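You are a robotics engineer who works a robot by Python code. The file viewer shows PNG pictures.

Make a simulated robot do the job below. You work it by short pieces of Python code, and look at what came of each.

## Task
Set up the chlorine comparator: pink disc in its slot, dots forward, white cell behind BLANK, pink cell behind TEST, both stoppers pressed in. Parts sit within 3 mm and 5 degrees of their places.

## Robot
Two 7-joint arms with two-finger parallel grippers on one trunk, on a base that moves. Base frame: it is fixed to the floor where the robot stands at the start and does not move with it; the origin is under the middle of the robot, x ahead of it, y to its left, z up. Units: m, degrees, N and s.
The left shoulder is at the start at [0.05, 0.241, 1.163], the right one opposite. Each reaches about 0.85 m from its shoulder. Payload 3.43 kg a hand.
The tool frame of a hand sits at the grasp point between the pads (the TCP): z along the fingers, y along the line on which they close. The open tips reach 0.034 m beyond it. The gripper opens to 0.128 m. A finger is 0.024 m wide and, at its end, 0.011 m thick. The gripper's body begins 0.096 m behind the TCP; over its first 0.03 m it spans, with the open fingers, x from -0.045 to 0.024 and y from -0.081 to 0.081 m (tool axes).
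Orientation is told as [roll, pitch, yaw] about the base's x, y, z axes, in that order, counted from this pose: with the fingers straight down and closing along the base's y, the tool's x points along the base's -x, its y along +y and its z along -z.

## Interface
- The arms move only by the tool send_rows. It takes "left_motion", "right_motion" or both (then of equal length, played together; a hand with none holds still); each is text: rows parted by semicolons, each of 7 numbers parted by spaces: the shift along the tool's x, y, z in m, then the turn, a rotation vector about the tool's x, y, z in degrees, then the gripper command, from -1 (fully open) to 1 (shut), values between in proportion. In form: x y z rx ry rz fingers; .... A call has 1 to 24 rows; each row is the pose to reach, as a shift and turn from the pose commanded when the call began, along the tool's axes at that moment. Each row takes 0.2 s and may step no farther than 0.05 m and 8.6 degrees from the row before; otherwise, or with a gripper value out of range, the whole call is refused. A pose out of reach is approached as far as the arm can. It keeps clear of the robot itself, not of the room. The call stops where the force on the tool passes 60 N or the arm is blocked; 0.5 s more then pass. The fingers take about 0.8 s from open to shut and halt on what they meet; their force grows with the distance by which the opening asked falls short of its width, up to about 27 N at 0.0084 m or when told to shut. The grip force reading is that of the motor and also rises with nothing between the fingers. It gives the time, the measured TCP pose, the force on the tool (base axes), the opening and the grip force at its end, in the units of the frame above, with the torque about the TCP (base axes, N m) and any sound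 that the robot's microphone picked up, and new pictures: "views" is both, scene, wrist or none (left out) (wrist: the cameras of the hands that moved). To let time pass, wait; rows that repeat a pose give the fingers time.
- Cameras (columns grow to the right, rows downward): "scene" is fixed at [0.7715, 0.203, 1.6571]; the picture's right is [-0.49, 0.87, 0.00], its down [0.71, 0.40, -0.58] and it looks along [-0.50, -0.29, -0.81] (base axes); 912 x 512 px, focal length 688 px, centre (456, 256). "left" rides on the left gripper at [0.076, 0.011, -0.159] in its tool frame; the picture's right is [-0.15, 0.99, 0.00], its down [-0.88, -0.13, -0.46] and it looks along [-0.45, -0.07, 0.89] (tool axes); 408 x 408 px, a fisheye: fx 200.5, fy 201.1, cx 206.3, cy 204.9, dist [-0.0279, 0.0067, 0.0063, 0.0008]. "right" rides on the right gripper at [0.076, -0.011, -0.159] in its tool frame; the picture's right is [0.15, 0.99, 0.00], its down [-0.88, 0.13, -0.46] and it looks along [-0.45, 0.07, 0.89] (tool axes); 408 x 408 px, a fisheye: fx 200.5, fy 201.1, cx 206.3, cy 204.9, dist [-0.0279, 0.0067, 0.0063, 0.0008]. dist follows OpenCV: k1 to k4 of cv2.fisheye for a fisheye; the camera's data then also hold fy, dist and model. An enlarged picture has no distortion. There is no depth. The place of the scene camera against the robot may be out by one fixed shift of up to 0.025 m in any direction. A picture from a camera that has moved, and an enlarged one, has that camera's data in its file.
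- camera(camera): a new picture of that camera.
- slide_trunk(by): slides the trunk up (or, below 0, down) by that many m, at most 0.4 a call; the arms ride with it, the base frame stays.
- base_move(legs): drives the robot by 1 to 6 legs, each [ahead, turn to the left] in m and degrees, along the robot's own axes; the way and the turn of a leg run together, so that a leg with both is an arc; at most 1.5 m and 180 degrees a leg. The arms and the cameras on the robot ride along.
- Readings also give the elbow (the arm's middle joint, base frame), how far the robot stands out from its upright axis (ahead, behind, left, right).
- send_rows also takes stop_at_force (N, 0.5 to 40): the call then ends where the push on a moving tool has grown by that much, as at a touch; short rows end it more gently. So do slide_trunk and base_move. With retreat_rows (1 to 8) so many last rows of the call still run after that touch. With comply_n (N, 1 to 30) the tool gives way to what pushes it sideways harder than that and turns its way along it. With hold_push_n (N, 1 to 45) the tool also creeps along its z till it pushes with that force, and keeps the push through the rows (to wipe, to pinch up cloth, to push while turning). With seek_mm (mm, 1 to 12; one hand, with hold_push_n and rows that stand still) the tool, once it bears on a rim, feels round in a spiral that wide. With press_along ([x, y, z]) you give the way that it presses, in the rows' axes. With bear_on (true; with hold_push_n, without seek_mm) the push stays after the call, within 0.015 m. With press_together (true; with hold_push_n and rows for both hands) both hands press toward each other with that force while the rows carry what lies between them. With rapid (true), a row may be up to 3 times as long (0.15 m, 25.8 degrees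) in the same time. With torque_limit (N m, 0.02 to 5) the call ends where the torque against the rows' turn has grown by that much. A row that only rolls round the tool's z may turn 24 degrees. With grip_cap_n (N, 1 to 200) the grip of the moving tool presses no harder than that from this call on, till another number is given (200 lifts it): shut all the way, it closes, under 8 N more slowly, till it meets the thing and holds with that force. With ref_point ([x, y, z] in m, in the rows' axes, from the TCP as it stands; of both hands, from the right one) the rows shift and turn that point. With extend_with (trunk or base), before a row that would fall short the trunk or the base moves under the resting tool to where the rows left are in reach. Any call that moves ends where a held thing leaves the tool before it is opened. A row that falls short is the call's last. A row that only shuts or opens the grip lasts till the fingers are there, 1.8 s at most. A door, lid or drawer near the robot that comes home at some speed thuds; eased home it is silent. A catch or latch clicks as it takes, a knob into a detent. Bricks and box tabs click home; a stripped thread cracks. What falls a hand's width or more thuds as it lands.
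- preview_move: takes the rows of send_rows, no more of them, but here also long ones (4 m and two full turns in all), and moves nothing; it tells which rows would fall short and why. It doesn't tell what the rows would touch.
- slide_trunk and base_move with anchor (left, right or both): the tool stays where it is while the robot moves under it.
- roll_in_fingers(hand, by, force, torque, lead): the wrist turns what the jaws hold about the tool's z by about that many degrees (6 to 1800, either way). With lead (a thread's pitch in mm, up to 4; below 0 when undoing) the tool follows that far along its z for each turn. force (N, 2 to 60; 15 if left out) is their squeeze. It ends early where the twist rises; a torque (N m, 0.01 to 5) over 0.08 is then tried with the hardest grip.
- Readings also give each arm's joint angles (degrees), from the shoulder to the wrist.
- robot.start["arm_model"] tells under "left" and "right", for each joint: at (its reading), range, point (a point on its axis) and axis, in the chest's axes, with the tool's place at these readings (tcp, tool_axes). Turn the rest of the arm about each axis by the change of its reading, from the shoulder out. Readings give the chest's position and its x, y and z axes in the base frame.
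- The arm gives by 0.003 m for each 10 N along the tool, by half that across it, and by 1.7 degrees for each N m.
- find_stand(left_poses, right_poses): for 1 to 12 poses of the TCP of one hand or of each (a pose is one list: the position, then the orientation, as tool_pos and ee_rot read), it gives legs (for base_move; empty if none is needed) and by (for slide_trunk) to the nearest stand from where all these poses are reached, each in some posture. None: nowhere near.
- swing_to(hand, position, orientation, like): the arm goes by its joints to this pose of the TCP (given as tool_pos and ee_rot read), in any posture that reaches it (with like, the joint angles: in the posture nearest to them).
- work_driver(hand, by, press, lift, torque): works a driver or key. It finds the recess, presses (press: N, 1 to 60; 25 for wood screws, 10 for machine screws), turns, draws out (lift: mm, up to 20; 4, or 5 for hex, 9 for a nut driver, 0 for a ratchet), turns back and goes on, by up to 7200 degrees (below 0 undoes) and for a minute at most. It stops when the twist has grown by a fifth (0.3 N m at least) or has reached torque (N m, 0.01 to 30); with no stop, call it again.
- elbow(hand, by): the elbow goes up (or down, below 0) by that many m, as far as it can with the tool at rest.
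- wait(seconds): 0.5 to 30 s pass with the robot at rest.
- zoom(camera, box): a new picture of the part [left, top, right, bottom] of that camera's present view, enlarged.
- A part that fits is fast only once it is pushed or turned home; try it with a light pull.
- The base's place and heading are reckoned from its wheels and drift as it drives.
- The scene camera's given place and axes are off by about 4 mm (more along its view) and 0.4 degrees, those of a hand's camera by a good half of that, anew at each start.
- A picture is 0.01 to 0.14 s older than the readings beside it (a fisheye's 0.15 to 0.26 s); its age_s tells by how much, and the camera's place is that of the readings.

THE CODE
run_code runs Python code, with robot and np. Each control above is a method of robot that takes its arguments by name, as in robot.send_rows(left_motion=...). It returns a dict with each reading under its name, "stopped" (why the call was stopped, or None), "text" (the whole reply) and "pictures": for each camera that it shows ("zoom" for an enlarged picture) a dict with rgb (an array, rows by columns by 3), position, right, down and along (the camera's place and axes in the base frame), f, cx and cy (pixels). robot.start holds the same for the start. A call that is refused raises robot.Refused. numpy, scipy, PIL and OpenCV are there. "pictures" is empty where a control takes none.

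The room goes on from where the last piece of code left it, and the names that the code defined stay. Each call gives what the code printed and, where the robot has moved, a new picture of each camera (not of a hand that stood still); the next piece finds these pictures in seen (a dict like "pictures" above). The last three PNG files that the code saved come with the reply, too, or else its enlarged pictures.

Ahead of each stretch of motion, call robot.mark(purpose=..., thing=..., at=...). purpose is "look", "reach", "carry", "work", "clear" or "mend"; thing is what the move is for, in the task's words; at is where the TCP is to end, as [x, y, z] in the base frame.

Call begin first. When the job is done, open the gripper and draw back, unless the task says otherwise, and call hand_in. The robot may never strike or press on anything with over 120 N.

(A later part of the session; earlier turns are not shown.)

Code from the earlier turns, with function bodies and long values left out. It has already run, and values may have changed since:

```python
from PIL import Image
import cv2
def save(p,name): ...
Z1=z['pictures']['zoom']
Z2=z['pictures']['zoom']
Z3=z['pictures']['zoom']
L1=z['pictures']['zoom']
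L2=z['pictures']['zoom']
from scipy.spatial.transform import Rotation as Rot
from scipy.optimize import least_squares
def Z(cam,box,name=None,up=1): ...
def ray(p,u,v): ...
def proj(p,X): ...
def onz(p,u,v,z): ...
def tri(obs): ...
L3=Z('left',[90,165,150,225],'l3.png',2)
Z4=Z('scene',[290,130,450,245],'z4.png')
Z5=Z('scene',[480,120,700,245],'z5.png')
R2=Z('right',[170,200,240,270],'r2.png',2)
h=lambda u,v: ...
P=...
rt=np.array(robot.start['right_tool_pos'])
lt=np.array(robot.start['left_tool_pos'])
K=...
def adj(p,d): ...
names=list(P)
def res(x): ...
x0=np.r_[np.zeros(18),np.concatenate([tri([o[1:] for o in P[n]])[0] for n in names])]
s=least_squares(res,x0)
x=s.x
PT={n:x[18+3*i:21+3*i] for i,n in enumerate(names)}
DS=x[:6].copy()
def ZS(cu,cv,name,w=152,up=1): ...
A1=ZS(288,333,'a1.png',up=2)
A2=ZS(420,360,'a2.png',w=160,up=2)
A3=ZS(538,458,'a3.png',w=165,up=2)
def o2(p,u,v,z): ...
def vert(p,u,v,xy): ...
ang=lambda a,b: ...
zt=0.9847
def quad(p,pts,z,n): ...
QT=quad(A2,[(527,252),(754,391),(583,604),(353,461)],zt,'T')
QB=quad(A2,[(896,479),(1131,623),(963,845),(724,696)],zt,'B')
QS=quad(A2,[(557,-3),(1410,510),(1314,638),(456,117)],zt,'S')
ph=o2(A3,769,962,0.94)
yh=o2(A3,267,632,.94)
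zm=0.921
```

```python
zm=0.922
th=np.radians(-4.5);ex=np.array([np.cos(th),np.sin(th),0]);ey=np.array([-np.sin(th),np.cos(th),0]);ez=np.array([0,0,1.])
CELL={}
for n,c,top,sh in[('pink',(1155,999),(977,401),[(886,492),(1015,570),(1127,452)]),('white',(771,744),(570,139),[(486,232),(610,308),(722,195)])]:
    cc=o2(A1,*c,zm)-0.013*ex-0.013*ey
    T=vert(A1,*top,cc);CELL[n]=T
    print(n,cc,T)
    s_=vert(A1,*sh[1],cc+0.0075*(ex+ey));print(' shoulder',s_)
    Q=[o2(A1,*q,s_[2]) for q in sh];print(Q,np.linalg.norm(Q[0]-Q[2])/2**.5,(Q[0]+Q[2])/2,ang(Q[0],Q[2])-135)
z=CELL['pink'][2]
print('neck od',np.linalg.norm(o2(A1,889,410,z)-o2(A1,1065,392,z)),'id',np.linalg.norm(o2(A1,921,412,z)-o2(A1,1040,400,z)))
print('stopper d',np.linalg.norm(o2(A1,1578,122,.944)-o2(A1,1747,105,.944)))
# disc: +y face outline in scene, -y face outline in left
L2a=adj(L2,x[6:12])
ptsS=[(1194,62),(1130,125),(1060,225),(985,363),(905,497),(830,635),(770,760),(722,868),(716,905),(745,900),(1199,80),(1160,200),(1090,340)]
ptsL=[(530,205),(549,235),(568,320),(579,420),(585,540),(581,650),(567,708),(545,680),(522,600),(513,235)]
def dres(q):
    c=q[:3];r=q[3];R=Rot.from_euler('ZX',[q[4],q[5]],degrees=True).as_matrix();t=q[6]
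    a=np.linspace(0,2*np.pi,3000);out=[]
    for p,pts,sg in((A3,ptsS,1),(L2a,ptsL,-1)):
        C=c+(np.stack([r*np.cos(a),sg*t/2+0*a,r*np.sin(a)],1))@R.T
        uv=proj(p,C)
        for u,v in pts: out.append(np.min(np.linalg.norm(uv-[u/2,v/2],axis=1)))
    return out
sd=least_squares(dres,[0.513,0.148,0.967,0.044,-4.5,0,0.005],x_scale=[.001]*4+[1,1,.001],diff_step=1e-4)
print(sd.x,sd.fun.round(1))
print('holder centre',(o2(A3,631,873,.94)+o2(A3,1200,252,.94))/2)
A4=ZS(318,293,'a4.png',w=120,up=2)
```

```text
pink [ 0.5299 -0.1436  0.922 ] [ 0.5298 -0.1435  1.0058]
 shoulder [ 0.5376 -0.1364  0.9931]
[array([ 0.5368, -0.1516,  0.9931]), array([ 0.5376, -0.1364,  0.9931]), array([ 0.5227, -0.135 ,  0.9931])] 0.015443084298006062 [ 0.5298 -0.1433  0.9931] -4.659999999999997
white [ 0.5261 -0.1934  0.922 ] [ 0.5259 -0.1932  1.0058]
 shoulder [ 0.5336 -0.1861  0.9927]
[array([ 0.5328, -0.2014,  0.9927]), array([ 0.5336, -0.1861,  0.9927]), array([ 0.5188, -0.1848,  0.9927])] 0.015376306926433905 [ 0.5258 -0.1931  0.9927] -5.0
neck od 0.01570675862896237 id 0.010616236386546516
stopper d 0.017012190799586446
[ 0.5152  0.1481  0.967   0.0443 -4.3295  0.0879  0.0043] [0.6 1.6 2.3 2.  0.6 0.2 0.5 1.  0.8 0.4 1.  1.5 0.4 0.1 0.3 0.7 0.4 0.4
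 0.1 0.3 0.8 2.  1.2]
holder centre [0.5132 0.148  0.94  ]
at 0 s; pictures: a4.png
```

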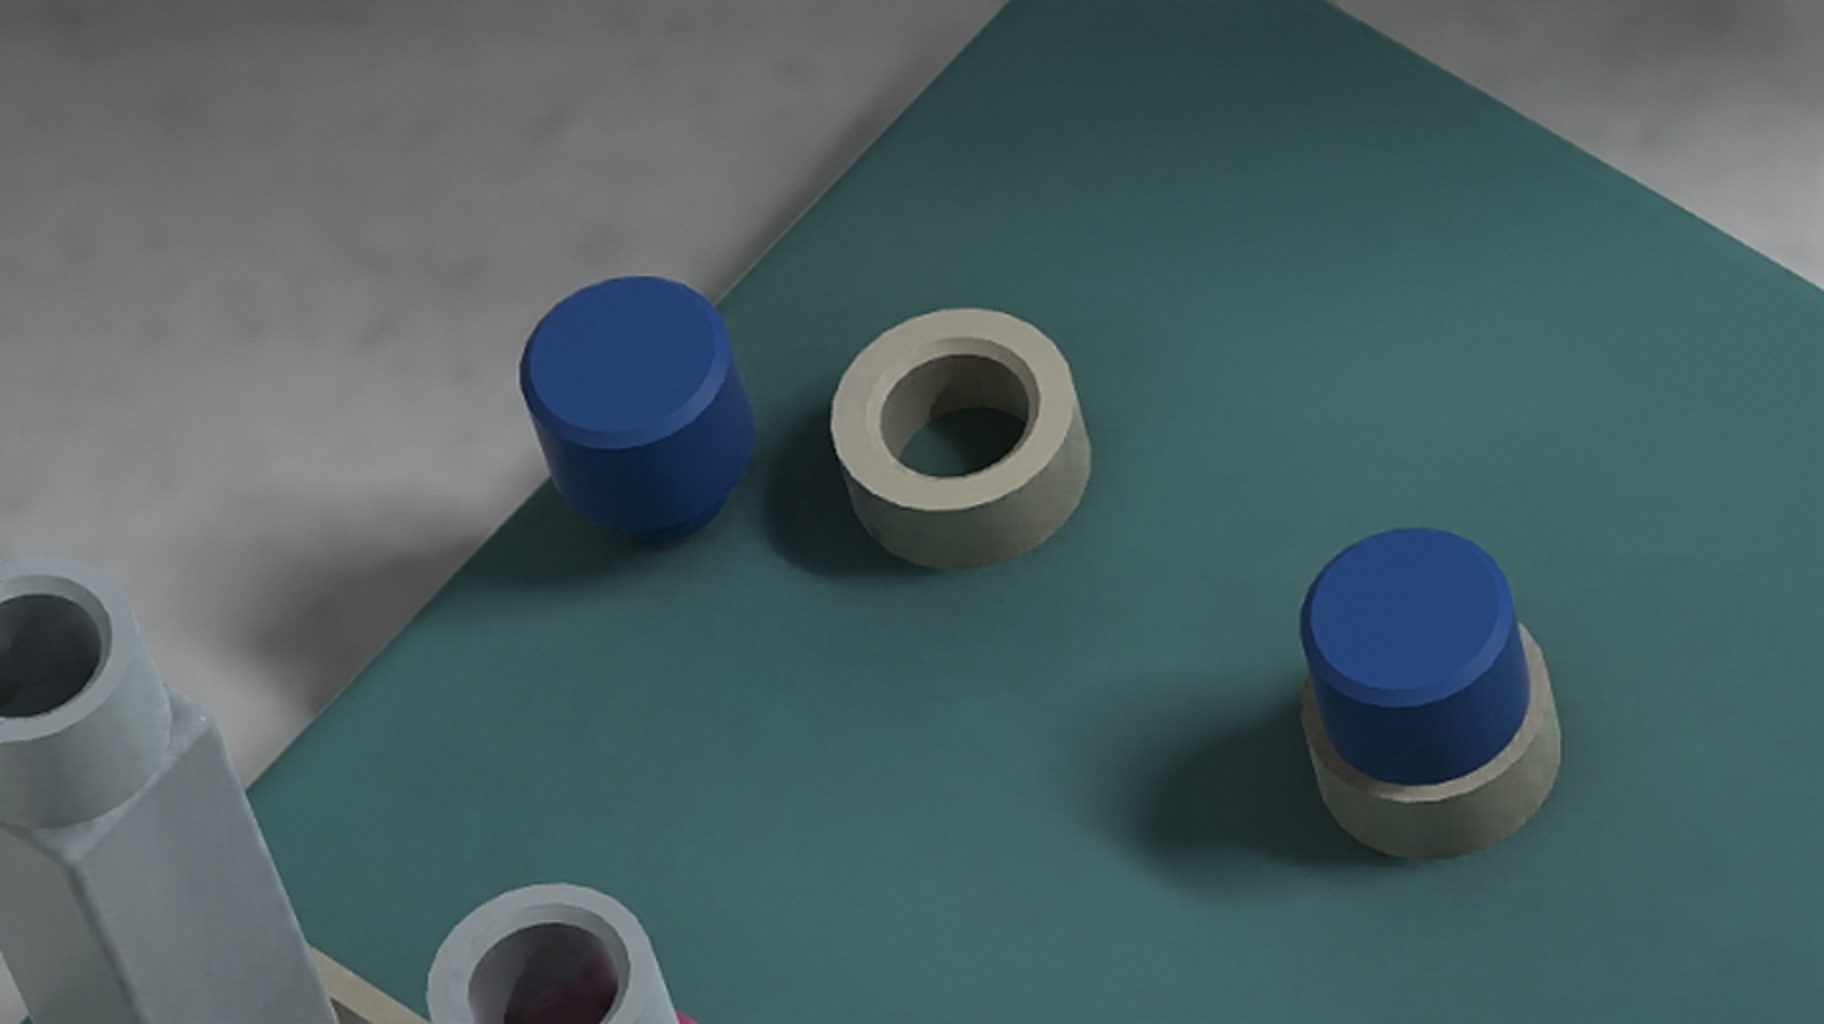

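```python
R0=np.diag([-1.,1,-1])
def RM(rpy): return Rot.from_euler('xyz',rpy,degrees=True).as_matrix()@R0
def RPY(R): return Rot.from_matrix(R@R0.T).as_euler('xyz',degrees=True)
ST=dict(robot.start)
def pose(hd): return np.array(ST[hd+'_tool_pos'],float),RM(ST[hd+'_ee_rot'])
def G(w): return float(np.clip(1-2*w/0.128,-1,1))
def rows(hd,L,base=None):
    p0,Rr=base or pose(hd);out=[]
    for p,R,g in L:
        d=Rr.T@(np.array(p)-p0);rv=Rot.from_matrix(Rr.T@R).as_rotvec(degrees=True)
        out.append(' '.join('%.5f'%v for v in[*d,*rv,g]))
    return '; '.join(out)
DC=np.array([0.514,0.148,0.967]);SC=np.array([0.4722,-0.0184,0.9817])
def Rz(a): return Rot.from_euler('z',a,degrees=True).as_matrix()
for tilt in(0,20,35,50):
    Rg=RM([0,-tilt,-4.5]);Rp=Rz(-90)@Rg
    pg=DC-0.055*Rg[:,2];pp=SC-0.055*Rp[:,2]
    L=[(pg+[0,0,.05],Rg,0),(pg,Rg,0),(pg+[0,0,.1],Rg,0),((pg+pp)/2+[0,0,.1],Rz(-45)@Rg,0),(pp+[0,0,.06],Rp,0),(pp,Rp,0)]
    print(tilt,robot.preview_move(left_motion=rows('left',L))['text'])
Rg=RM([0,0,175.5]);Rp=Rz(-90)@Rg;pg=DC-0.055*Rg[:,2];pp=SC-0.055*Rp[:,2]
L=[(pg+[-.07,0,.1],RM([0,0,90]),0),(pg+[0,0,.05],Rg,0),(pg,Rg,0),(pg+[0,0,.1],Rg,0),((pg+pp)/2+[0,0,.1],Rz(-45)@Rg,0),(pp+[0,0,.06],Rp,0),(pp,Rp,0)]
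r=robot.preview_move(left_motion=rows('left',L));print(r)
```

```text
0 left hand would fall short: row 5, 6 (row 5: joint 6, 7 at its end (1 is at the shoulder); short by 0.077 m and 38.0 degrees; another posture of the arm reaches the last pose; with extend_with the robot looks for a place from which the rows are in reach)
20 left hand would fall short: row 5, 6 (row 5: joint 7 at its end (1 is at the shoulder); short by 0.061 m and 33.0 degrees; another posture of the arm reaches the last pose; with extend_with the robot looks for a place from which the rows are in reach)
35 left hand would fall short: row 5, 6 (row 5: joint 7 at its end (1 is at the shoulder); short by 0.057 m and 34.0 degrees; another posture of the arm reaches the last pose; with extend_with the robot looks for a place from which the rows are in reach)
50 left hand would fall short: row 5, 6 (row 5: joint 7 at its end (1 is at the shoulder); short by 0.057 m and 37.0 degrees; another posture of the arm reaches the last pose; with extend_with the robot looks for a place from which the rows are in reach)
{'stopped': None, 'text': 'every row is in reach', 'every row is in reach': '', 'pictures': {}}
at 0 s; pictures: scene
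```

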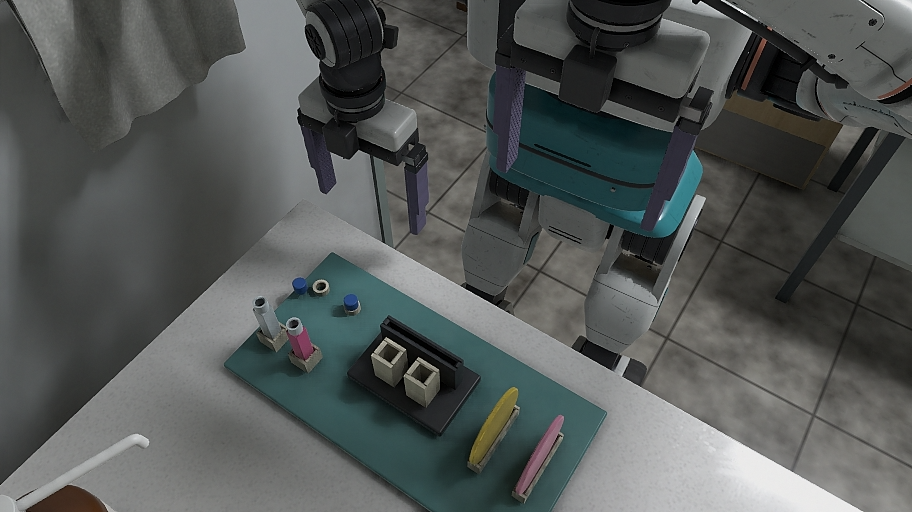

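```python
def ease(n,k=3):
    w=np.minimum(np.minimum(np.arange(1,n+1),np.arange(n,0,-1))-.4,k-.4)
    return np.cumsum(w)/w.sum()
def rounded(W,r=0.03):
    W=[np.array(w,float) for w in W];out=[W[0]]
    for i in range(1,len(W)-1):
        a,b,c=W[i-1],W[i],W[i+1];la,lc=np.linalg.norm(a-b),np.linalg.norm(c-b)
        rr=r[i-1] if np.ndim(r) else r
        A=b+(a-b)/la*min(rr,la*(1 if i==1 else .5));C=b+(c-b)/lc*min(rr,lc*(1 if i==len(W)-2 else .5))
        for t in np.linspace(0,1,15): out.append((1-t)**2*A+2*t*(1-t)*b+t*t*C)
    out.append(W[-1]);return np.array(out)
def path(hd,W,R1,g0,g1=None,step=0.03,r=0.03,rv=None,n=None,turn=(0,1),gs=(0,1)):
    p0,Ra=pose(hd);C=rounded([p0]+list(W),r)
    s=np.r_[0,np.cumsum(np.linalg.norm(np.diff(C,axis=0),axis=1))]
    if rv is None: rv=Rot.from_matrix(R1@Ra.T).as_rotvec(degrees=True)
    if g1 is None:g1=g0
    if n is None:
        for n in range(2,25):
            m=np.diff(np.r_[0,ease(n)]).max()
            if m*s[-1]<=step and m*np.linalg.norm(rv)/(turn[1]-turn[0])<=8.3:break
    L=[]
    f=lambda e,ab:np.clip((e-ab[0])/(ab[1]-ab[0]),0,1)
    for e in ease(n):
        p=np.array([np.interp(e*s[-1],s,C[:,k]) for k in range(3)])
        L.append((p,Rot.from_rotvec(rv*f(e,turn),degrees=True).as_matrix()@Ra,g0+(g1-g0)*f(e,gs)))
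    return L
def show(r,hds):
    print('t',r.get('time_s'),'stopped:',r['stopped'])
    for hd in hds:
        print(hd,{k[len(hd)+1:]:v for k,v in r.items() if k.startswith(hd+'_')})
    print({k:v for k,v in r.items() if not k.startswith(('left_','right_')) and k not in('text','pictures','stopped','time_s','chest axes','stands out')})
def send(hd,L,**kw):
    r=robot.send_rows(**{hd+'_motion':rows(hd,L)},**kw)
    ST.update({k:v for k,v in r.items() if k!='pictures'});show(r,[hd]);return r
Rg=RM([0,0,175.5]);hov=np.array([0.514,0.148,1.062])
robot.mark(purpose='reach',thing='pink disc',at=[0.514,0.148,1.021])
L=path('left',[[0.505,0.145,1.11],hov],Rg,-1,G(0.032),r=0.05);print(len(L))
r=send('left',L)
```

```text
24
t 5.2 stopped: None
left {'tool_pos': [0.5117, 0.1483, 1.0627], 'ee_rot': [0.1, -0.3, 175.4], 'contact_force': [0.4, -0.5, 0.3], 'ft_torque': [-0.01, 0.01, 0.0], 'grip_width': 0.033, 'grasp_force': 0.0, 'joint angles': [127.8, 22.4, -124.8, 80.5, -52.3, 80.8, 39.5], 'elbow': [0.2865, 0.3429, 1.3339]}
{"left joints allow a turn about the tool's z of": [220.0, -140.0], 'trunk travel left (down, up)': [-0.334, 0.067], 'robot x, y, heading': [-0.0016, 0.0033, 0.4], 'chest position': [-0.0013, -0.001, 1.1637]}
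at 5 s; pictures: scene, left
```

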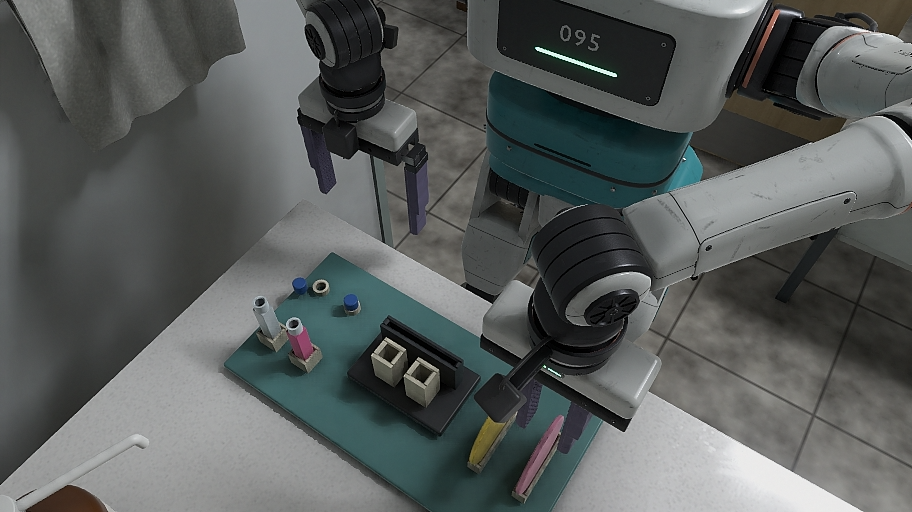

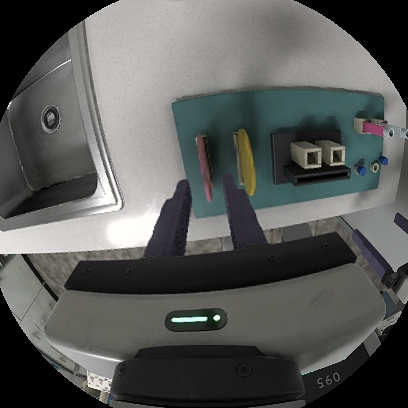

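```python
DL=x[6:12].copy();DR=x[12:18].copy()
def draw(p,name,curves,up=2):
    im=cv2.resize(p['rgb'],None,fx=up,fy=up,interpolation=cv2.INTER_CUBIC).copy()
    for C in curves:
        uv=proj(p,np.array(C))*up
        if len(uv)==1: cv2.circle(im,tuple(uv[0].round().astype(int)),2,(255,0,0),-1)
        else: cv2.polylines(im,[(uv*16).round().astype(np.int32)],True,(255,255,0),1,cv2.LINE_AA,4)
    Image.fromarray(im).save(name)
def circ(c,r,a=ex,b=ey):
    t=np.linspace(0,2*np.pi,60)[:,None];return np.array(c)+r*(np.cos(t)*a+np.sin(t)*b)
def tips(hd):
    p,R=pose(hd);w=ST[hd+'_grip_width']/2
    return [[p+R@[sx*.012,sy*w,.034] for sx in(-1,1)] for sy in(-1,1)]
M1=Z('left',[165,120,255,210]);M2=Z('left',[270,120,360,200]);M3=Z('left',[340,110,408,185])
draw(M1,'m1.png',[circ(DC,.045,ex,ez)]+tips('left'))
draw(M2,'m2.png',[QT,QB,QS])
draw(M3,'m3.png',[[PT['stA']],[PT['stB']],[PT['ring']],[CELL['pink']],[CELL['white']]])
```

```text
at 5 s; pictures: m1.png, m2.png, m3.png
```

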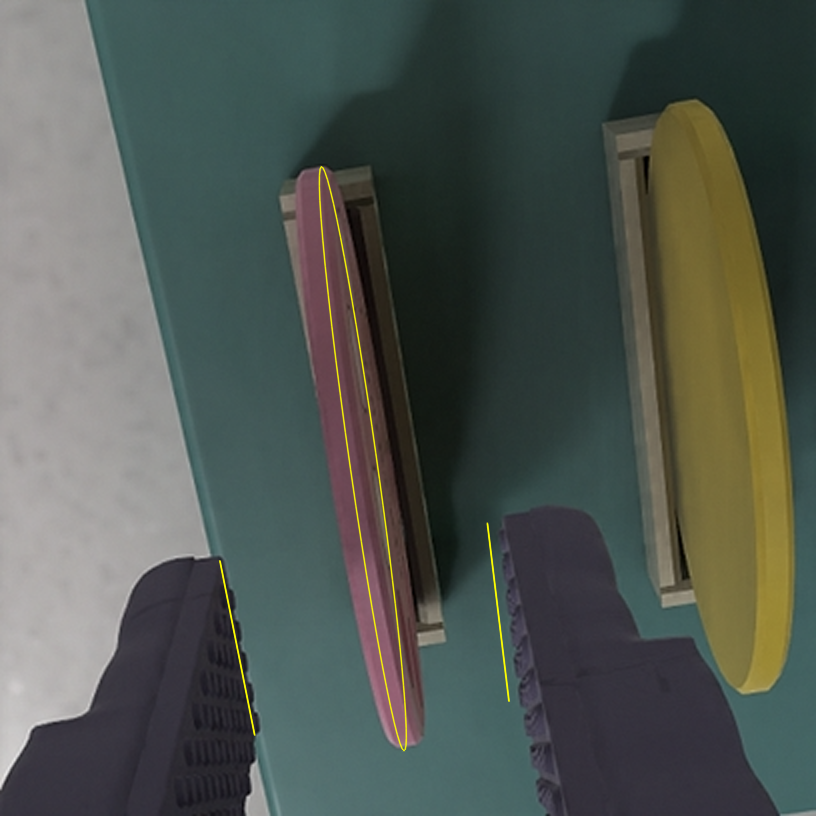

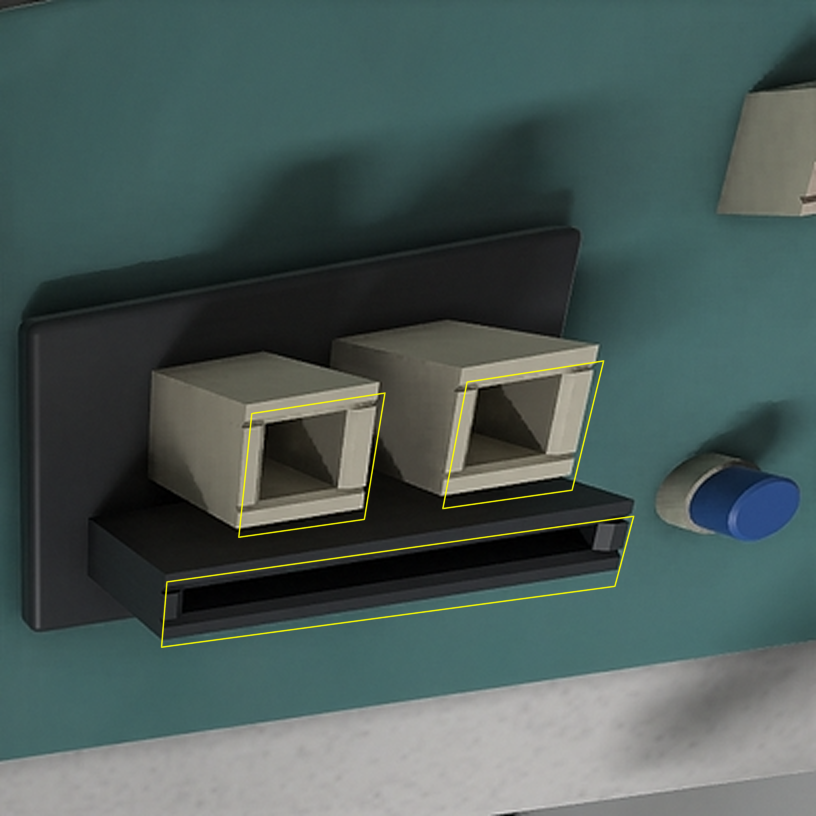

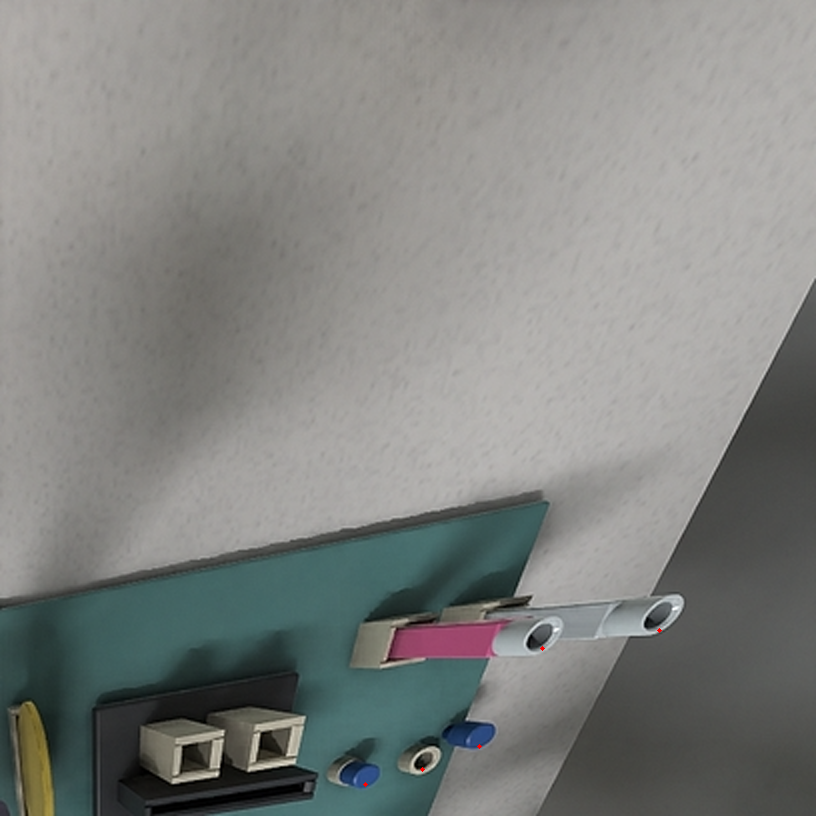

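```python
def adjc(p,d):
    q=dict(p);A=np.stack([p['right'],p['down'],p['along']],1)
    B=A@Rot.from_rotvec(d[3:]).as_matrix()
    q['position']=p['position']+A@d[:3];q['right'],q['down'],q['along']=B.T
    return q
def add(c,p,d):
    for n,(u,v) in d.items(): P.setdefault(n,[]).append((c,p,u/2,v/2))
def raw(p):
    q=dict(p)
    for k in('position','right','down','along'):q[k]=Z1[k]
    return q
add('l',M2,{'B3':(246,405),'B4':(379,382),'B1':(362,507),'B2':(236,528),'T3':(461,368),'T4':(599,345),'T1':(571,474),'T2':(440,494),'S3':(165,573),'S2':(161,638),'S4':(633,499),'S1':(617,569),'stB':(764,508)})
add('l',M3,{'pink':(543,634),'white':(662,613),'stA':(482,735),'ring':(424,759)})
add('l',M1,{'PH3':(280,195)})
add('s',raw(A3),{'PH3':(769,962)})
add('s',raw(A1),{'pink':(977,401),'white':(570,139)})
add('s',raw(A2),{'S4':(456,117),'S1':(557,-3)})
KK=[('s',p,u,v,X,5) for p,u,v,X in K]
p_,R_=pose('left');w=ST['left_grip_width']/2+.0007
KK+=[('l',M1,221/2,557/2,p_+R_@[.012,-w,.034],1.5),('l',M1,503/2,517/2,p_+R_@[.012,w,.034],1.5)]
def bundle():
    global D,PT
    names=[n for n in P if len(P[n])>1]
    def res(x):
        D={'s':x[:6],'l':x[6:12],'r':x[12:18]};r=[]
        r+=list(x[:3]/0.015)+list(x[3:6]/np.radians(.4))
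        for c in'lr': r+=list(D[c][:3]/0.002)+list(D[c][3:]/np.radians(.25))
        for i,n in enumerate(names):
            X=x[18+3*i:21+3*i]
            for c,p,u,v in P[n]: r+=list((proj(adjc(p,D[c]),X)[0]-[u,v])/1.0)
        for c,p,u,v,X,sg in KK: r+=list((proj(adjc(p,D[c]),X)[0]-[u,v])/sg)
        return np.array(r)
    x0=np.r_[np.zeros(18),np.concatenate([tri([o[1:] for o in P[n]])[0] for n in names])]
    s=least_squares(res,x0);x=s.x
    D={'s':x[:6],'l':x[6:12],'r':x[12:18]}
    print('cost',s.cost,'max',abs(s.fun).max())
    for c in D:print(c,D[c][:3],np.degrees(D[c][3:]))
    PT={n:x[18+3*i:21+3*i] for i,n in enumerate(names)}
    for n in names:
        if n[0] not in 'TBS':print(n,PT[n])
    for k in'TBS':
        Q=np.array([PT[k+str(i)] for i in(1,2,3,4)]);PT[k]=Q.mean(0);PT['Q'+k]=Q;print(k,PT[k],ang(Q[0]+Q[3],Q[1]+Q[2])-90,Q[:,2])
    print(s.fun[-2*len(KK):].round(1))
bundle()
M1a=adjc(M1,D['l']);A3a=adjc(raw(A3),D['s'])
zh=(PT['PH'][2]+PT['PH3'][2])/2
print('holder',(o2(A3a,631,873,zh)+o2(A3a,1200,252,zh))/2,(o2(M1a,280,195,zh)+o2(M1a,445,642,zh))/2)
print('disc ends',o2(M1a,318,168,.985),o2(M1a,405,748,.985),o2(M1a,346,480,1.011))
```

```text
cost 43.59107631152749 max 3.050939171344775
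s [-0.0044  0.0001  0.0066] [ 0.3633 -0.1984 -0.1555]
l [-0.0004  0.0011  0.0009] [0.1886 0.0217 0.4863]
r [-0.001  -0.0001 -0.    ] [ 0.0078 -0.0786  0.0185]
ring [ 0.4435 -0.1867  0.9291]
stA [ 0.4574 -0.2078  0.9402]
stB [ 0.4474 -0.1369  0.9426]
PH [0.4737 0.159  0.9427]
YH [0.4695 0.1045 0.9426]
pink [ 0.5321 -0.1428  1.0062]
white [ 0.5288 -0.1921  1.0067]
PH3 [0.5523 0.1529 0.9342]
T [ 0.5013 -0.0422  0.9842] -3.819999999999993 [0.9838 0.9847 0.9844 0.9838]
B [0.5045 0.0018 0.9848] -3.9099999999999966 [0.9847 0.9855 0.985  0.9841]
S [ 0.4732 -0.0182  0.9844] -4.260000000000005 [0.9844 0.9849 0.9848 0.9836]
[ 1.6 -0.8  2.1 -1.4  0.8 -0.8  1.1  0.9  1.5  0.1 -0.8  0.6 -2.3  0.3
 -3.1 -0.3]
holder [0.5123 0.1487 0.9384] [0.5111 0.1483 0.9384]
disc ends [0.5606 0.1434 0.985 ] [0.4729 0.1514 0.985 ] [0.5254 0.1479 1.011 ]
at 5 s; pictures: none, as the robot has not moved
```

```python
pg=np.array([0.513,0.149,1.021])
L=path('left',[pg],Rg,G(0.032),G(0.02),step=0.014)
L+=[(pg,Rg,1.0)]
r=send('left',L)
M4=Z('left',[165,125,255,215],'m4.png',2)
```

```text
t 7.2 stopped: None
left {'tool_pos': [0.5146, 0.1482, 1.0211], 'ee_rot': [-0.1, 0.3, 175.3], 'contact_force': [-0.5, 0.4, -0.3], 'ft_torque': [-0.02, 0.04, 0.03], 'grip_width': 0.0039, 'grasp_force': 27.5, 'joint angles': [124.6, 22.9, -126.2, 83.5, -55.4, 75.5, 41.2], 'elbow': [0.2958, 0.3481, 1.3188]}
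{"left joints allow a turn about the tool's z of": [220.0, -140.0], 'trunk travel left (down, up)': [-0.334, 0.067], 'robot x, y, heading': [-0.0016, 0.0033, 0.4], 'chest position': [-0.0013, -0.0009, 1.1637]}
at 7 s; pictures: scene, left, m4.png
```

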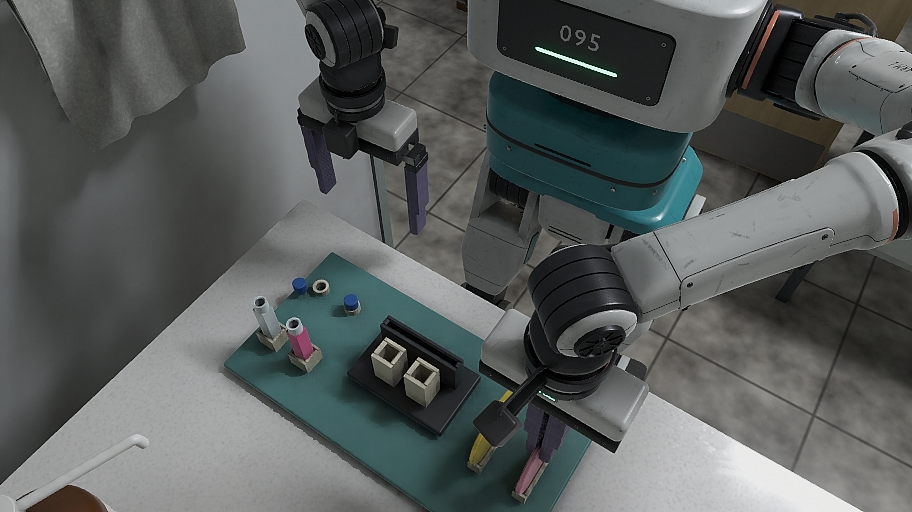

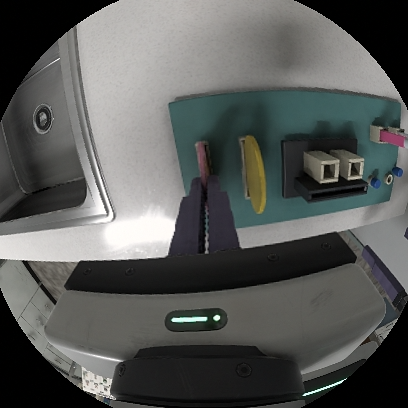

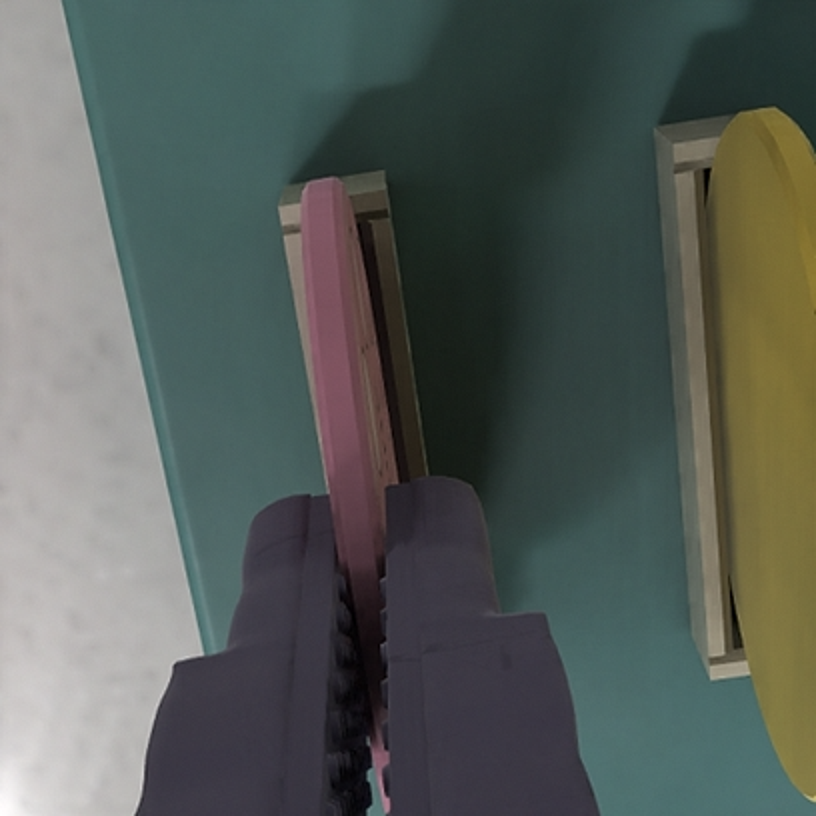

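```python
M5=Z('left',[280,125,380,215])
draw(adjc(M5,D['l']),'m5.png',[PT['QT'],PT['QB'],PT['QS']])
p_,R_=pose('left');discT=R_.T@(np.array([0.513,0.1484,0.967])-p_);discT[1]=0;print(discT)
Rp=RM([0,0,85.6]);ps=np.array([0.473,-0.0183,0.9817])-Rp@discT;print(ps)
robot.mark(purpose='carry',thing='pink disc',at=list(ps))
L=path('left',[[p_[0],p_[1],1.14],[ps[0],ps[1],1.14],[ps[0],ps[1],1.092]],Rp,1,r=[0.045,0.04],turn=(0.2,0.9),step=0.028);print(len(L))
r=send('left',L)
```

```text
[-0.0019  0.      0.0541]
[ 0.4729 -0.0202  1.0358]
18
t 11.2 stopped: None
left {'tool_pos': [0.4728, -0.0206, 1.0915], 'ee_rot': [0.0, 0.1, 85.9], 'contact_force': [-0.6, 0.0, -0.9], 'ft_torque': [0.01, 0.0, -0.01], 'grip_width': 0.0039, 'grasp_force': 26.7, 'joint angles': [120.7, 3.2, -104.7, 69.7, -57.0, 89.7, -31.7], 'elbow': [0.3208, 0.2415, 1.3161]}
{"left joints allow a turn about the tool's z of": [140.0, -220.0], 'trunk travel left (down, up)': [-0.334, 0.067], 'robot x, y, heading': [-0.0016, 0.0033, 0.4], 'chest position': [-0.0, 0.0002, 1.1629]}
at 11 s; pictures: scene, left, m5.png
```

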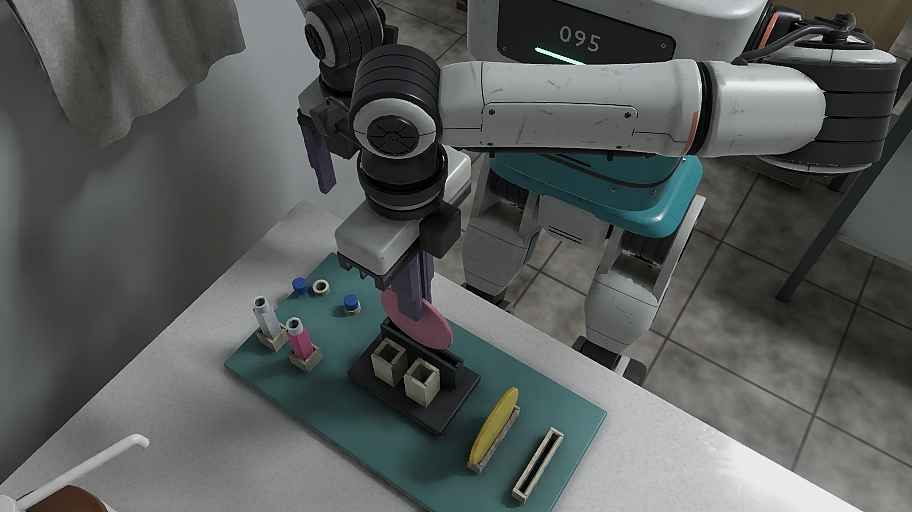

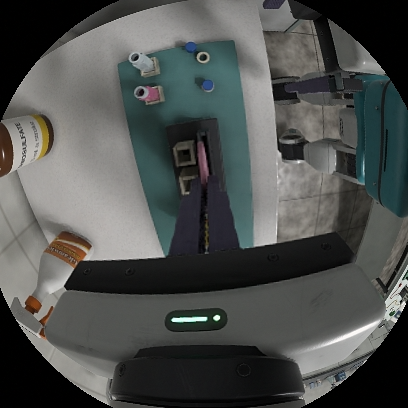

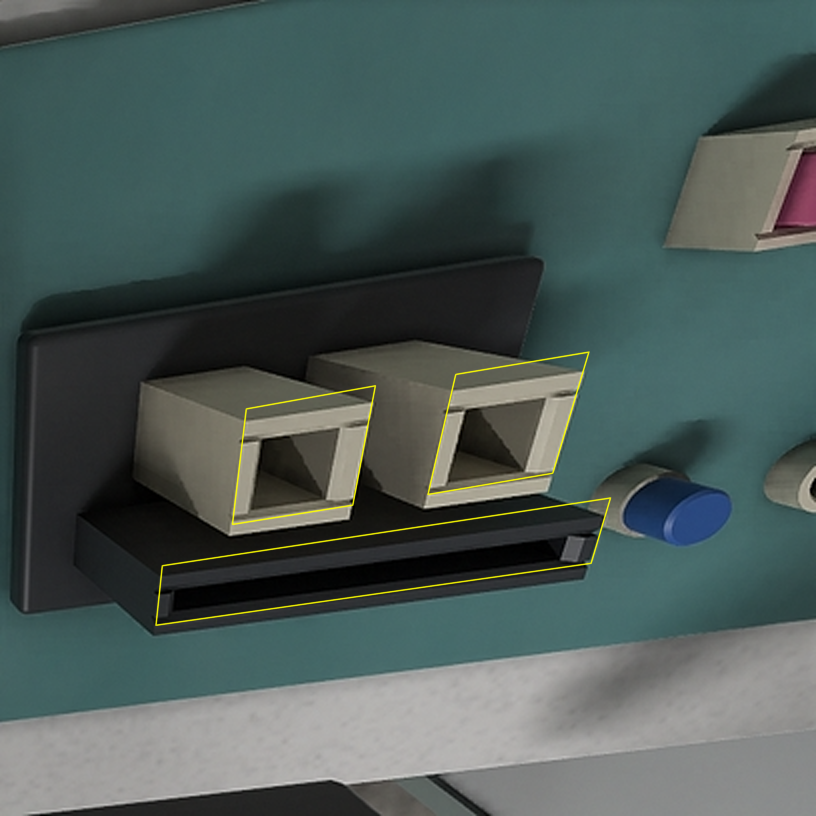

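```python
def bright(p,name,up=2,g=0.6):
    im=cv2.resize(p['rgb'],None,fx=up,fy=up,interpolation=cv2.INTER_CUBIC)
    Image.fromarray((255*(im/255.)**g).astype(np.uint8)).save(name)
N1=Z('left',[165,122,235,192]);bright(N1,'n1.png')
N2=Z('left',[122,25,222,125]);bright(N2,'n2.png',g=.8)
N3=Z('scene',[330,285,510,400]);bright(N3,'n3.png',g=.7)
POSE3=pose('left')
```

```text
at 11 s; pictures: n1.png, n2.png, n3.png
```

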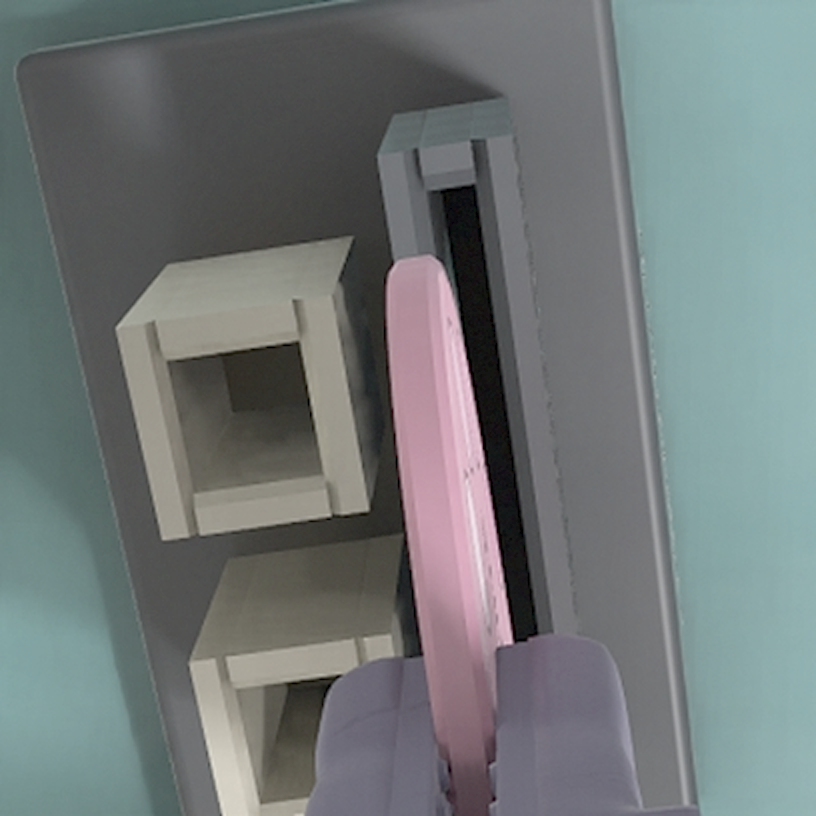

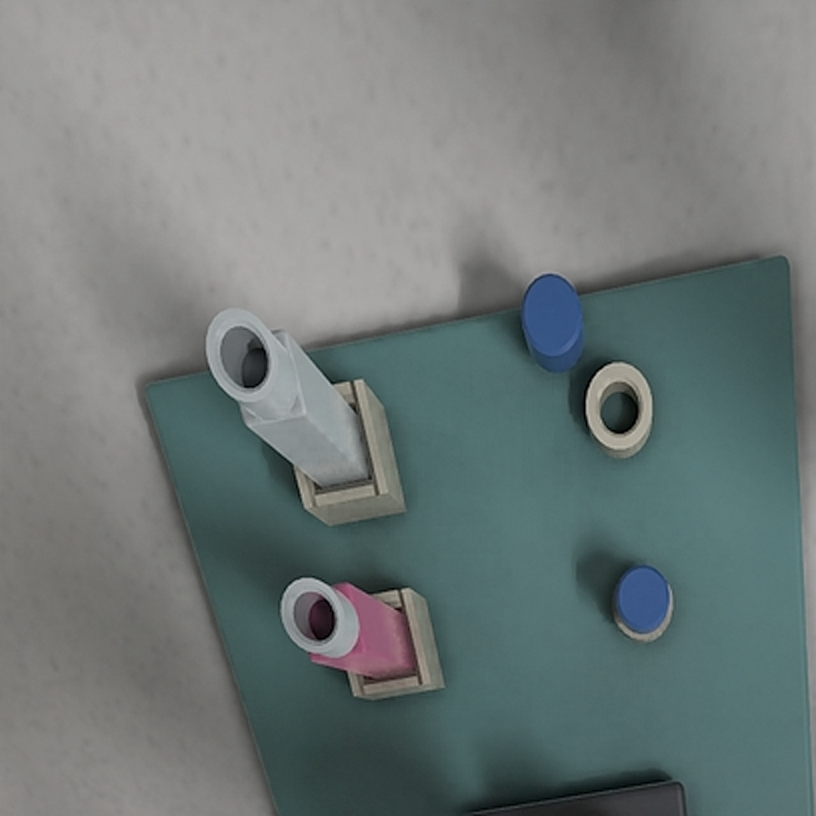

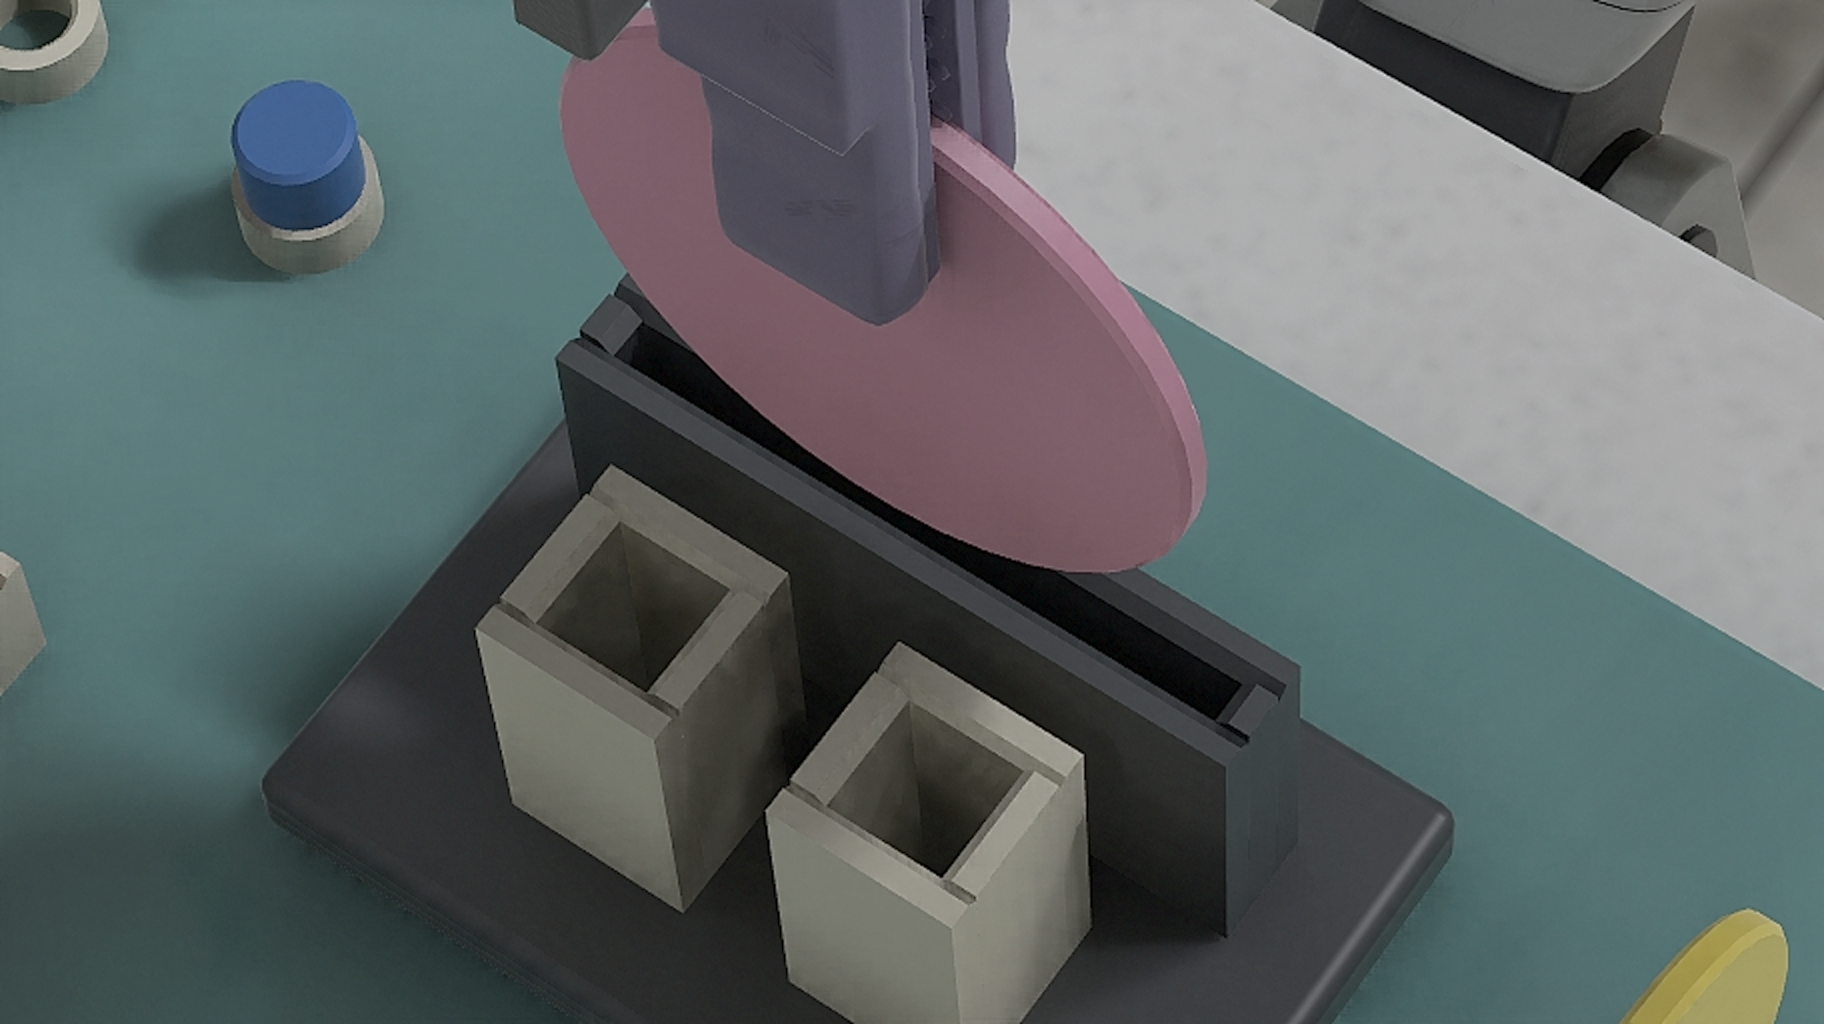

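```python
# views: id -> measured TCP pose
VW={'l0':(lt,RM(robot.start['left_ee_rot'])),'r0':(rt,RM(robot.start['right_ee_rot'])),
    'l1':(np.array([0.5117,0.1483,1.0627]),RM([0.1,-0.3,175.4])),'l2':(np.array([0.5146,0.1482,1.0211]),RM([-0.1,0.3,175.3])),'l3':POSE3}
for ps_,v in(((L1,L2,L3),'l0'),((R2,),'r0'),((M1,M2,M3),'l1'),((M4,M5),'l2'),((N1,N2),'l3')):
    for p in ps_:p['view']=v
add('l',M5,{'B3':(241,423),'B4':(370,402),'B1':(349,518),'B2':(229,536),'T3':(447,392),'T4':(579,372),'T1':(546,489),'T2':(423,508),'S3':(159,577),'S2':(154,635),'S4':(601,516),'S1':(583,578),'stB':(697,516)})
add('l',N1,{'T4':(116,328),'T1':(334,295),'T2':(369,512),'T3':(162,541),'S4':(377,154),'S1':(514,135),'B4':(189,662)})
add('l',N2,{'white':(243,355),'pink':(314,617),'stA':(551,312),'ring':(619,406),'stB':(642,596)})
add('l',M4,{'PH3':(277,209)})
# tool-fixed points: (cam,pic,u,v,view,tool point,sigma)
w0=.0647;w1=.0165+.0007;w2=.00195+.0007
TK=[('s',Z4,262,287,'r0',[-.012,-w0,.034],2),('s',Z4,307,237,'r0',[.012,-w0,.034],2),('s',Z4,634,457,'r0',[-.012,w0,.034],2),
('s',Z5,112,217,'l0',[-.012,-w0,.034],2),('s',Z5,158,153,'l0',[.012,-w0,.034],2),('s',Z5,663,443,'l0',[-.012,w0,.034],2),
('l',M1,221/2,557/2,'l1',[.012,-w1,.034],1.5),('l',M1,503/2,517/2,'l1',[.012,w1,.034],1.5),('s',N3,940/2,268/2,'l3',[-.012,-w2,.034],2)]
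def vpose(v,e):
    p,R=VW[v];return p+e[:3],Rot.from_rotvec(e[3:]).as_matrix()@R
def cam(c,p,D_=None,E_=None):
    q=adjc(p,(D_ or D)[c])
    if c!='s':
        e=(E_ or E)[p['view']];t=VW[p['view']][0];R=Rot.from_rotvec(e[3:]).as_matrix()
        q['position']=t+e[:3]+R@(q['position']-t)
        for k in('right','down','along'):q[k]=R@q[k]
    return q
def bundle(verbose=True):
    global D,E
    names=[n for n in P if len(P[n])>1];vs=list(VW);o=18+6*len(vs)
    un=lambda x:({'s':x[:6],'l':x[6:12],'r':x[12:18]},{v:x[18+6*i:24+6*i] for i,v in enumerate(vs)})
    def res(x):
        D_,E_=un(x);r=[x[:3]/0.015,x[3:6]/np.radians(.4)];C={}
        def gc(c,p):
            if id(p) not in C:C[id(p)]=cam(c,p,D_,E_)
            return C[id(p)]
        for c in'lr': r+=[D_[c][:3]/0.002,D_[c][3:]/np.radians(.25)]
        for v in vs: r+=[E_[v][:3]/0.0008,E_[v][3:]/np.radians(.2)]
        for i,n in enumerate(names):
            for c,p,u,v in P[n]: r.append(proj(gc(c,p),x[o+3*i:o+3+3*i])[0]-[u,v])
        for c,p,u,v,vw,X,sg in TK:
            t,R=vpose(vw,E_[vw]);r.append((proj(gc(c,p),t+R@X)[0]-[u,v])/sg)
        return np.concatenate(r)
    x0=np.r_[np.zeros(o),np.concatenate([tri([q[1:] for q in P[n]])[0] for n in names])]
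    s=least_squares(res,x0,max_nfev=8);x=s.x;D,E=un(x)
    print('cost',s.cost,'max',abs(s.fun).max())
    PT.update({n:x[o+3*i:o+3+3*i] for i,n in enumerate(names)})
    if verbose:
        for c in D:print(c,D[c][:3],np.degrees(D[c][3:]))
    for v in (vs if verbose else vs[-1:]):
        t,R=vpose(v,E[v]);print(v,t,RPY(R).round(2))
    for n in names:
        if n in('stA','stB','ring','pink','white'):print(n,PT[n])
    for k in'TBS':
        Q=np.array([PT[k+str(i)] for i in(1,2,3,4)]);PT[k]=Q.mean(0);PT['Q'+k]=Q;print(k,PT[k],round(ang(Q[0]+Q[3],Q[1]+Q[2])-90,2),Q[:,2])
    if verbose:print(s.fun[-2*len(TK):].round(1))
bundle()
# disc from its +x face outline in the scene picture, and its mid-line in the hand picture
cs=cam('s',N3);cl=cam('l',N1);t3,R3=vpose('l3',E['l3'])
ptsS=[(560,105),(577,185),(630,272),(700,358),(800,445),(900,511),(1000,556),(1100,573),(1165,552)]
ptsS2=[(1207,460),(1165,345),(1100,253),(1010,168)]
def dres(q):
    c=q[:3];R=Rot.from_euler('ZY',[q[3],q[4]],degrees=True).as_matrix();r=q[5]
    a=np.linspace(0,2*np.pi,6000);out=[]
    for off,rr,pts in((.002,r-.0004,ptsS),(-.002,r-.0004,ptsS2)):
        uv=proj(cs,c+np.stack([off+0*a,rr*np.cos(a),rr*np.sin(a)],1)@R.T);m=uv.mean(0)
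        for u,v in pts:
            z_=np.array([u/2,v/2]);i=np.argmin(np.linalg.norm(uv-z_,axis=1));tg=uv[(i+2)%6000]-uv[i-2];out.append(((z_-uv[i])@[tg[1],-tg[0]])/np.linalg.norm(tg))
    uv=proj(cl,c+np.stack([0*a,r*np.cos(a),r*np.sin(a)],1)@R.T)
    for u,v in[(418,256),(425,480),(452,660),(472,780)]:
        z_=np.array([u/2,v/2]);i=np.argmin(np.linalg.norm(uv-z_,axis=1));tg=uv[(i+2)%6000]-uv[i-2];out.append(((z_-uv[i])@[tg[1],-tg[0]])/np.linalg.norm(tg))
    out+=[(q[3]+4.3)/.5,q[4]/.5]
    return out
sd=least_squares(dres,[*(t3+R3@discT),-4.3,0.01,.045],x_scale=[.001]*3+[1,1,.001])
print(sd.x,sd.fun.round(1),'pred',t3+R3@discT)
```

```text
cost 43.43533768744709 max 3.4486295593628005
s [-0.0033  0.0002  0.0088] [ 0.4201 -0.2058 -0.0116]
l [-0.001   0.0015 -0.0006] [0.2362 0.0858 0.214 ]
r [-0.0001  0.0004 -0.0001] [-0.0367 -0.0068 -0.0012]
l0 [0.3621 0.0879 1.2188] [-0.    0.09  0.39]
r0 [ 0.326  -0.1819  1.0003] [ 0.07 -0.05  0.09]
l1 [0.5114 0.1481 1.0627] [  0.03  -0.35 174.71]
l2 [0.5154 0.1481 1.0212] [ -0.12   0.38 175.44]
l3 [ 0.4726 -0.0201  1.0919] [ 0.23  0.19 86.03]
ring [ 0.4427 -0.1852  0.9316]
stA [ 0.4568 -0.2058  0.9432]
stB [ 0.4465 -0.1358  0.9444]
pink [ 0.5308 -0.1416  1.0077]
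white [ 0.5271 -0.1911  1.0076]
T [ 0.5003 -0.0417  0.9852] -4.1 [0.9852 0.9855 0.9851 0.9851]
B [0.5034 0.0021 0.9855] -3.82 [0.9856 0.986  0.9856 0.9849]
S [ 0.4721 -0.0177  0.9851] -4.2 [0.9855 0.9852 0.9851 0.9849]
[-0.5  0.2  0.7 -1.3  0.1  0.6 -0.5  1.7  0.4 -0.5 -0.3  0.2 -0.6 -0.1
 -2.  -0.1  1.7 -2.2]
[ 0.4754 -0.019   1.0406 -3.9245 -0.6058  0.045 ] [ 2.3  0.3  0.5 -1.3 -1.2 -1.1 -0.5  0.8  0.9  0.4 -0.3 -1.7 -0.4  2.5
  2.1  0.9 -0.1  0.8 -1.2] pred [ 0.4725 -0.0184  1.0378]
at 11 s; pictures: none, as the robot has not moved
```

```python
c=t3+R3@discT
cv=[circ(c+s*.0025*R3[:,1],.044,R3[:,0],R3[:,2]) for s in(-1,1)]
draw(cl,'n1.png',cv+[PT['QS'],PT['QT']]+[[t3+R3@[sx*.012,sy*.0025,.034] for sx in(-1,1)] for sy in(-1,1)])
draw(cs,'n3.png',cv+[PT['QS'],PT['QT']])
c=sd.x[:3];R=Rot.from_euler('ZY',sd.x[3:5],degrees=True).as_matrix()
draw(cl,'n2.png',[circ(c+s*.0025*R[:,0],.044,R[:,1],R[:,2]) for s in(-1,1)])
```

```text
at 11 s; pictures: n1.png, n3.png, n2.png
```

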